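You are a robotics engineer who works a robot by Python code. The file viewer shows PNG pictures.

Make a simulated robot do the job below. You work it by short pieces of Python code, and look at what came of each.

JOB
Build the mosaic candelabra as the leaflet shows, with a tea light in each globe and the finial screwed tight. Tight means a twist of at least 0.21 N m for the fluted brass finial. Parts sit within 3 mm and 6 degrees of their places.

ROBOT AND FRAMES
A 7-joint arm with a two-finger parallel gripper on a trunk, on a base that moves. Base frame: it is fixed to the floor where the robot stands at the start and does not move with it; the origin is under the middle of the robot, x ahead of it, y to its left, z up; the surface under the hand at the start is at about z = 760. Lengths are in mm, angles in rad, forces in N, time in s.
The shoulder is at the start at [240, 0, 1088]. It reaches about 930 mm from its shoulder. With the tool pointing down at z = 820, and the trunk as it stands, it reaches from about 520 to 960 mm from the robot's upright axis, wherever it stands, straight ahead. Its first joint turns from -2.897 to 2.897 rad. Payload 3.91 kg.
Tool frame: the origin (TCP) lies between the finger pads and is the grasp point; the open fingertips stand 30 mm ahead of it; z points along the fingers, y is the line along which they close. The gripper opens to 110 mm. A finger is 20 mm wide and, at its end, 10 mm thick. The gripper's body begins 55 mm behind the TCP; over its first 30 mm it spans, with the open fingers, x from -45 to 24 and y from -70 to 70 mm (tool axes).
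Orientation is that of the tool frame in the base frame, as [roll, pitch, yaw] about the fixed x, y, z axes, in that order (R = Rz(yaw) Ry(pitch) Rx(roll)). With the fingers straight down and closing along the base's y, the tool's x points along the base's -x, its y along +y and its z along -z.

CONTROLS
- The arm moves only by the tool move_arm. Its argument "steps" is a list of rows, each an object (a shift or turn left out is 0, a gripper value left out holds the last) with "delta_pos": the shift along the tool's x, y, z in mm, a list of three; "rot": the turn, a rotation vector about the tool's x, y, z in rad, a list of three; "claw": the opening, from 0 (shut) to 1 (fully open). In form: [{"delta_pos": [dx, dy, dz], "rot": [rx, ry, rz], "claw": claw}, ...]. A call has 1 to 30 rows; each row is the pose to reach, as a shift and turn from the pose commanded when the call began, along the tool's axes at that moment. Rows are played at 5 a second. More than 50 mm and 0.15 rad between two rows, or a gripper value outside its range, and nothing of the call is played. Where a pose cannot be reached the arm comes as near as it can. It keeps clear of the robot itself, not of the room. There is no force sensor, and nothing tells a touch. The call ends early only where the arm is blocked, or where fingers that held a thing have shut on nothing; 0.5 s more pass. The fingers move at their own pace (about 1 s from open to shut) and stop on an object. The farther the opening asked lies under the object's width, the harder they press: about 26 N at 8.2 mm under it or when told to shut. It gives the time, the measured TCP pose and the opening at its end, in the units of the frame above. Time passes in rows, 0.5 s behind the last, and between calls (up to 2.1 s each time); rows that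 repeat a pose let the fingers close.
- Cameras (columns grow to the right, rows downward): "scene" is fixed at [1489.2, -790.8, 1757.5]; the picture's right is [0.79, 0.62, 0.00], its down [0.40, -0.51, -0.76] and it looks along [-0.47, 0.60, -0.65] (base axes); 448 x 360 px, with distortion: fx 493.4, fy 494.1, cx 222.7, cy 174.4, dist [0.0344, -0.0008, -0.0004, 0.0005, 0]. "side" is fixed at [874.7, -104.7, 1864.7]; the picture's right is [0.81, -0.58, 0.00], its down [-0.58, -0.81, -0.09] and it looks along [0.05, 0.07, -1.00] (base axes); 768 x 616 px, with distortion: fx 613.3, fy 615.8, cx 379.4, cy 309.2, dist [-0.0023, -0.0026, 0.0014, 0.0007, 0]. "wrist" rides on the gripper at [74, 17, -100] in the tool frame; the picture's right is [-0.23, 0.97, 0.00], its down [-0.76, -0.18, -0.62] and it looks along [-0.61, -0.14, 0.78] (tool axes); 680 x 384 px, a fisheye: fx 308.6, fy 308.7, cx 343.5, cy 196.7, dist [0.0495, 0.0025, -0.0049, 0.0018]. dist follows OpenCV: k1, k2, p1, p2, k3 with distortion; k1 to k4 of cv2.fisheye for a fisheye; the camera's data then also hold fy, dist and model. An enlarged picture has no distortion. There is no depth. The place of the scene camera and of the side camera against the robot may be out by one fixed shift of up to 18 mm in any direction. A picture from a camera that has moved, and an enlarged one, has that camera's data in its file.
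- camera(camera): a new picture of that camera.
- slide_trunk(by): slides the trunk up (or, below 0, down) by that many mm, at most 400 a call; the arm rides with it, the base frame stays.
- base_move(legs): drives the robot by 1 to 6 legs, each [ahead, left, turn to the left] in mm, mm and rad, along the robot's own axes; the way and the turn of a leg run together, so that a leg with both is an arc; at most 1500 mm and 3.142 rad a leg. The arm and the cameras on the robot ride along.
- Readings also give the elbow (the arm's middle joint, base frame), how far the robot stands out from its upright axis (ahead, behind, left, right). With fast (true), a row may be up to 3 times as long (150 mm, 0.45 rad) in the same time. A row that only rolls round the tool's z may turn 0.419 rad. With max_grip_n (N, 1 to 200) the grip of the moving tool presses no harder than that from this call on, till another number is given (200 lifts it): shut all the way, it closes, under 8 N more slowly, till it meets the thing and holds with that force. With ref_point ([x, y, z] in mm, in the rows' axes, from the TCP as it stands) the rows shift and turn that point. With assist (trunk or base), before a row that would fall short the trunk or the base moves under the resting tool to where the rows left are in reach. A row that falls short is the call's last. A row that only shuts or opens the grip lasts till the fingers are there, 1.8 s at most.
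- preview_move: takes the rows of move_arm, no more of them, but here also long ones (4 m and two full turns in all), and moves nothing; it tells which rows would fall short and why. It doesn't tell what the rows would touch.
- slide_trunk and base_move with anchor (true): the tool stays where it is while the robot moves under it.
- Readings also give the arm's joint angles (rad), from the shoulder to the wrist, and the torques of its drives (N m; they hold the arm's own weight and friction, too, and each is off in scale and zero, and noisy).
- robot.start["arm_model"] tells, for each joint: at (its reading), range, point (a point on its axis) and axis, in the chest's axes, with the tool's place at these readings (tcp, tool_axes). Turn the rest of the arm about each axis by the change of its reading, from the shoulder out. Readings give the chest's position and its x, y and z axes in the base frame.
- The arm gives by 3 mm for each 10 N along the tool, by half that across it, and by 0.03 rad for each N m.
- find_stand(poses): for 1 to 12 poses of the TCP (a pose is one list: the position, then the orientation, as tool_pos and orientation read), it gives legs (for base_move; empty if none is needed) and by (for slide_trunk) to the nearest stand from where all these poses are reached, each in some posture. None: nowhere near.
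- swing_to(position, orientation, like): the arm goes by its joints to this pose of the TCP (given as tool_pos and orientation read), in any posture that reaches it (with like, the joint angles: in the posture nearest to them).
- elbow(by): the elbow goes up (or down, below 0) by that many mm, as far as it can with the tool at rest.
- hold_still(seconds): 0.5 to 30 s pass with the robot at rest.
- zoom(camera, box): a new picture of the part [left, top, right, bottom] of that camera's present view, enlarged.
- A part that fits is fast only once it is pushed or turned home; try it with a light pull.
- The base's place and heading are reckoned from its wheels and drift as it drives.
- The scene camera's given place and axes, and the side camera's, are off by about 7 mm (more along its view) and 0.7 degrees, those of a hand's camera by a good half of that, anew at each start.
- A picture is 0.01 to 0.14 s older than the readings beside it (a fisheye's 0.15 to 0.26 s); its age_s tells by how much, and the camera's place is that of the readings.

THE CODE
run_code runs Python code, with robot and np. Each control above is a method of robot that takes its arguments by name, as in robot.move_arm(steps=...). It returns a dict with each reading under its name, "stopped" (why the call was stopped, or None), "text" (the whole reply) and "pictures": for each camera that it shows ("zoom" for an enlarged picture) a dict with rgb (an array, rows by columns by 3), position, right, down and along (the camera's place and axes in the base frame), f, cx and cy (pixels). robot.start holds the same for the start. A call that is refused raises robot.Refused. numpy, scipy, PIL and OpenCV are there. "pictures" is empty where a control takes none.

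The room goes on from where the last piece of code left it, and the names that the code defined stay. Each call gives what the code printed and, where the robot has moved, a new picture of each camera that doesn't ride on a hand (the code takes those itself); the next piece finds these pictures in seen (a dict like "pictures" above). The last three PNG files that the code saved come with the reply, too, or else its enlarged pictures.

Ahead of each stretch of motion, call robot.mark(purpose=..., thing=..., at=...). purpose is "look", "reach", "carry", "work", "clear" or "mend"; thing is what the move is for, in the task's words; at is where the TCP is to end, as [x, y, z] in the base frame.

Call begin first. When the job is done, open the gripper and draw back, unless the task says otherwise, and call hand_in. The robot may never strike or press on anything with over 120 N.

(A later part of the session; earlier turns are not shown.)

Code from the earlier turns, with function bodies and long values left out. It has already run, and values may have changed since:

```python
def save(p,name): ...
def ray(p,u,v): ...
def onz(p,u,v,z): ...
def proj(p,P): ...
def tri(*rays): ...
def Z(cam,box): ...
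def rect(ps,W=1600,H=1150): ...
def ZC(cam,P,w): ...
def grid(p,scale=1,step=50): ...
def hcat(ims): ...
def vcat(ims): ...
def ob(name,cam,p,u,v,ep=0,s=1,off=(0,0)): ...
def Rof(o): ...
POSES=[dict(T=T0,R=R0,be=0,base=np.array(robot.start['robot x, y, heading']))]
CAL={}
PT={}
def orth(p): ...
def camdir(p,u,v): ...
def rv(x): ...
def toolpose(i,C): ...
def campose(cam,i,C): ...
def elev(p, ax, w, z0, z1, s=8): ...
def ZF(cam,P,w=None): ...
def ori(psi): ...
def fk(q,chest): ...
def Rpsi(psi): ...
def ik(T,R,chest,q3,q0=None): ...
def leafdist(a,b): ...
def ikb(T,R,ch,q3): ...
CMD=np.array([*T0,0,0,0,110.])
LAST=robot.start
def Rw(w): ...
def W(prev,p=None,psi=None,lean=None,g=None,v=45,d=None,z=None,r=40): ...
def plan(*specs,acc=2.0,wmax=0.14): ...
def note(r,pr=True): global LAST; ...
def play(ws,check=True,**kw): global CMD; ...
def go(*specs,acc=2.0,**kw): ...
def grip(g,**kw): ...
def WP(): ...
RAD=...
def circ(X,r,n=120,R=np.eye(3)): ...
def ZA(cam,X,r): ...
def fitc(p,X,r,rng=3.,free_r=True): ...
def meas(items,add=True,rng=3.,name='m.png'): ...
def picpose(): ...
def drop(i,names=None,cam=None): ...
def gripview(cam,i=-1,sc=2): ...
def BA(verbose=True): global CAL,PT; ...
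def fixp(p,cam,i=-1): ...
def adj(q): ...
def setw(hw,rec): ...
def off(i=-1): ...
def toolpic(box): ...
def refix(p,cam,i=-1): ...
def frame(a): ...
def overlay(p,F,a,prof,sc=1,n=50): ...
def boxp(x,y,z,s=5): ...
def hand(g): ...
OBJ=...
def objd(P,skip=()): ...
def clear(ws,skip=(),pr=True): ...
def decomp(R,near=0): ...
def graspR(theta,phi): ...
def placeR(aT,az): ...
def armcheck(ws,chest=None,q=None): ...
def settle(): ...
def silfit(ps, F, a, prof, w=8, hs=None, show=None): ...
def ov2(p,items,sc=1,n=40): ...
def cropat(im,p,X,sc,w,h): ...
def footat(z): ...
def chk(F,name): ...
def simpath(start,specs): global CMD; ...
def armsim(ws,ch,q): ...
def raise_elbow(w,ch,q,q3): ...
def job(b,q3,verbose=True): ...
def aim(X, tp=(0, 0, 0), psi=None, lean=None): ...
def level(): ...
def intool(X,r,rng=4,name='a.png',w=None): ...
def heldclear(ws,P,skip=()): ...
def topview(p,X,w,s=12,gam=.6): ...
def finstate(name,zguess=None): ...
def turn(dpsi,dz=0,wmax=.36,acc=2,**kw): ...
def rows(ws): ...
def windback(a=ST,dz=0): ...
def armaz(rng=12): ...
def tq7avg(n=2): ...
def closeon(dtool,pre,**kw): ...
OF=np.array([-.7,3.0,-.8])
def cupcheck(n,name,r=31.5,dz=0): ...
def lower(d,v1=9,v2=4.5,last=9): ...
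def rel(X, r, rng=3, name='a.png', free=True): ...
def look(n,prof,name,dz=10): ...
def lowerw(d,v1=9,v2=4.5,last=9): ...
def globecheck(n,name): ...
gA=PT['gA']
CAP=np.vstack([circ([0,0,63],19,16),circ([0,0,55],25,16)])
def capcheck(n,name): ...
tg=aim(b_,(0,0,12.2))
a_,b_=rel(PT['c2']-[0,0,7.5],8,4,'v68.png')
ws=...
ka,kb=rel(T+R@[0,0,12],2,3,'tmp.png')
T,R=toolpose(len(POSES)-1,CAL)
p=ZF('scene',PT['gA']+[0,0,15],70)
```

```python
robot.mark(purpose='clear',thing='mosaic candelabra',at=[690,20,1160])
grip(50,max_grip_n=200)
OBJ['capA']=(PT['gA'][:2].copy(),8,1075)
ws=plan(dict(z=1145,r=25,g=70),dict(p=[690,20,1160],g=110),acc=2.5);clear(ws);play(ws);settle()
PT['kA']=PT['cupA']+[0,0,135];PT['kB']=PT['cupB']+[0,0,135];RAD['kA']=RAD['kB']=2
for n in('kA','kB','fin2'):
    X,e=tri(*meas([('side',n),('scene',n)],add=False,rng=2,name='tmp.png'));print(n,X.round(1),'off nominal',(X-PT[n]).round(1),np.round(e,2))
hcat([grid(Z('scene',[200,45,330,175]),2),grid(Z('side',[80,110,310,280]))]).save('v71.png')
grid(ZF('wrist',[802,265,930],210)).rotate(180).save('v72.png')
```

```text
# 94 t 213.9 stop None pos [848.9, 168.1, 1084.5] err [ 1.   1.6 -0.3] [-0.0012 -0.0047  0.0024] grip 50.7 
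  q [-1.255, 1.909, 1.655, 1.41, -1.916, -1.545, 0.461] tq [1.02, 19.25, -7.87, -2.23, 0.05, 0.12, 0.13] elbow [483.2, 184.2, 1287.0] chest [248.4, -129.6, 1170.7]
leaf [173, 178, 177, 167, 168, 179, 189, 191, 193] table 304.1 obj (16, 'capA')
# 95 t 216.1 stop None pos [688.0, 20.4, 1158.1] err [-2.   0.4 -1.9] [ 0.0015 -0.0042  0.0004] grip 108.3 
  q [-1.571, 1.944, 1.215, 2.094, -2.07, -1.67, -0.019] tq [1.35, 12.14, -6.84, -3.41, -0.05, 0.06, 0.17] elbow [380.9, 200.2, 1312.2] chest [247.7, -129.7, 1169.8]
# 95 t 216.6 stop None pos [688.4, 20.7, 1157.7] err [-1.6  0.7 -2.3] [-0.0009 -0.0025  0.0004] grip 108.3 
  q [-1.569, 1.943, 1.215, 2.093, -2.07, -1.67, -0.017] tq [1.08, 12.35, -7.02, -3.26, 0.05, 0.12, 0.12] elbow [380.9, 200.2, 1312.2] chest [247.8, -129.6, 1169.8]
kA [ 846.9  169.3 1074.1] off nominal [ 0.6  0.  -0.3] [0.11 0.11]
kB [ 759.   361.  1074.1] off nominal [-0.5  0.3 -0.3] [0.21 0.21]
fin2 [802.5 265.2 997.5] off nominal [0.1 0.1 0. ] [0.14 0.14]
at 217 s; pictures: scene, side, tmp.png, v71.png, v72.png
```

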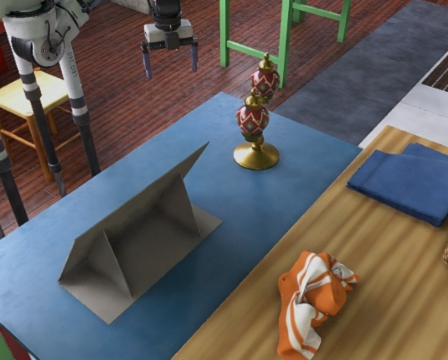

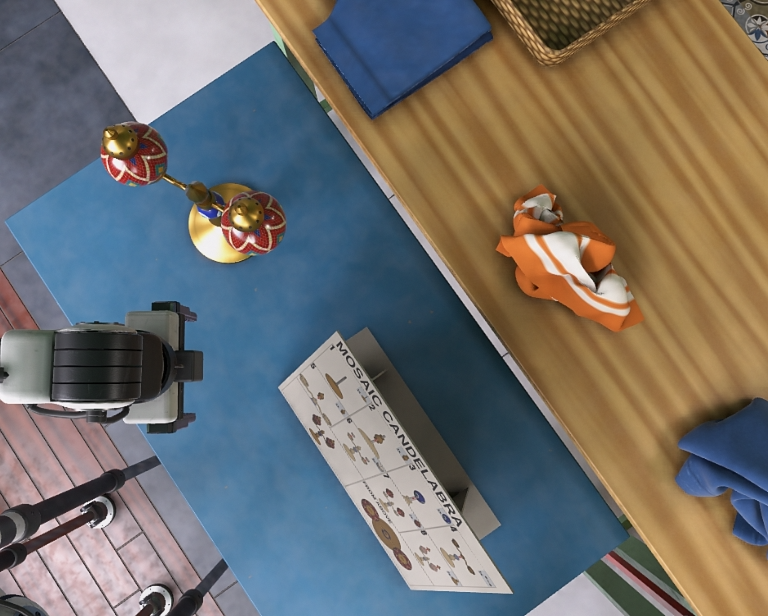

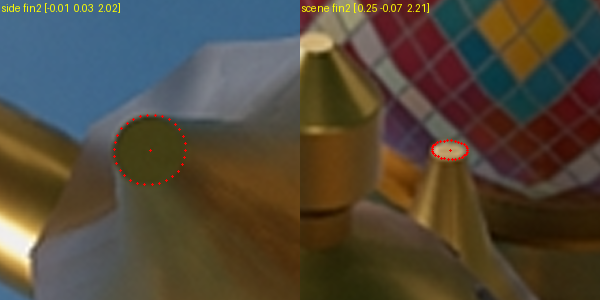

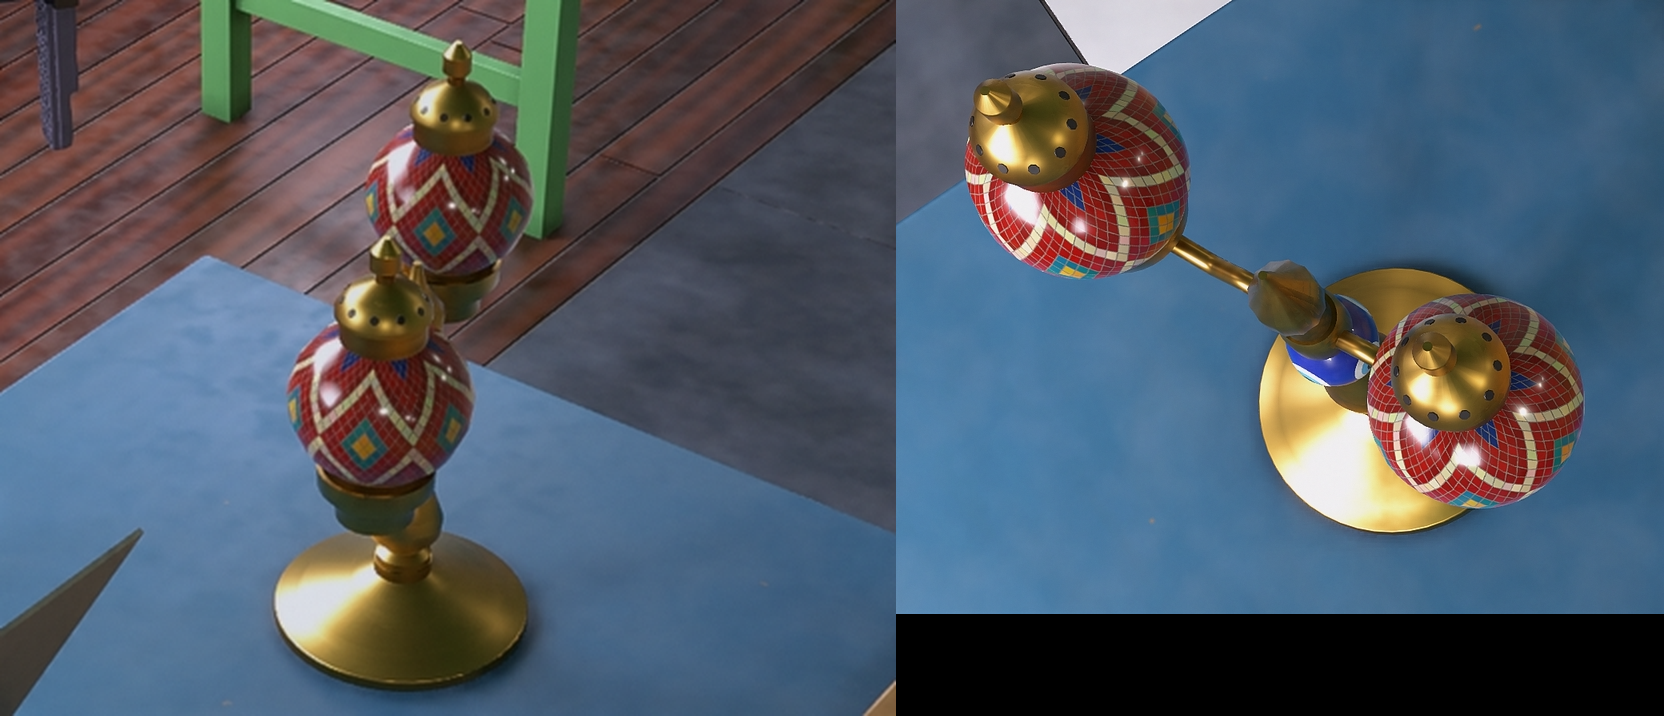

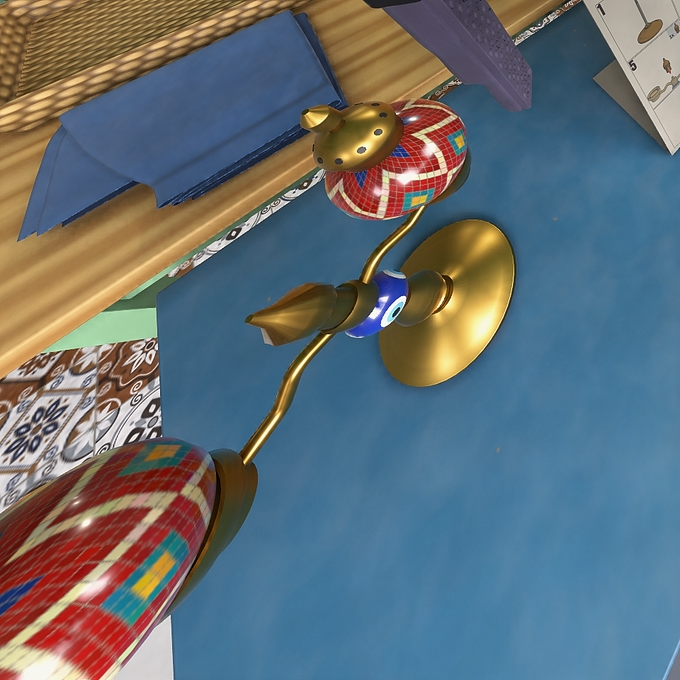

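Request:
hand_in()

```text
Handed in.
```

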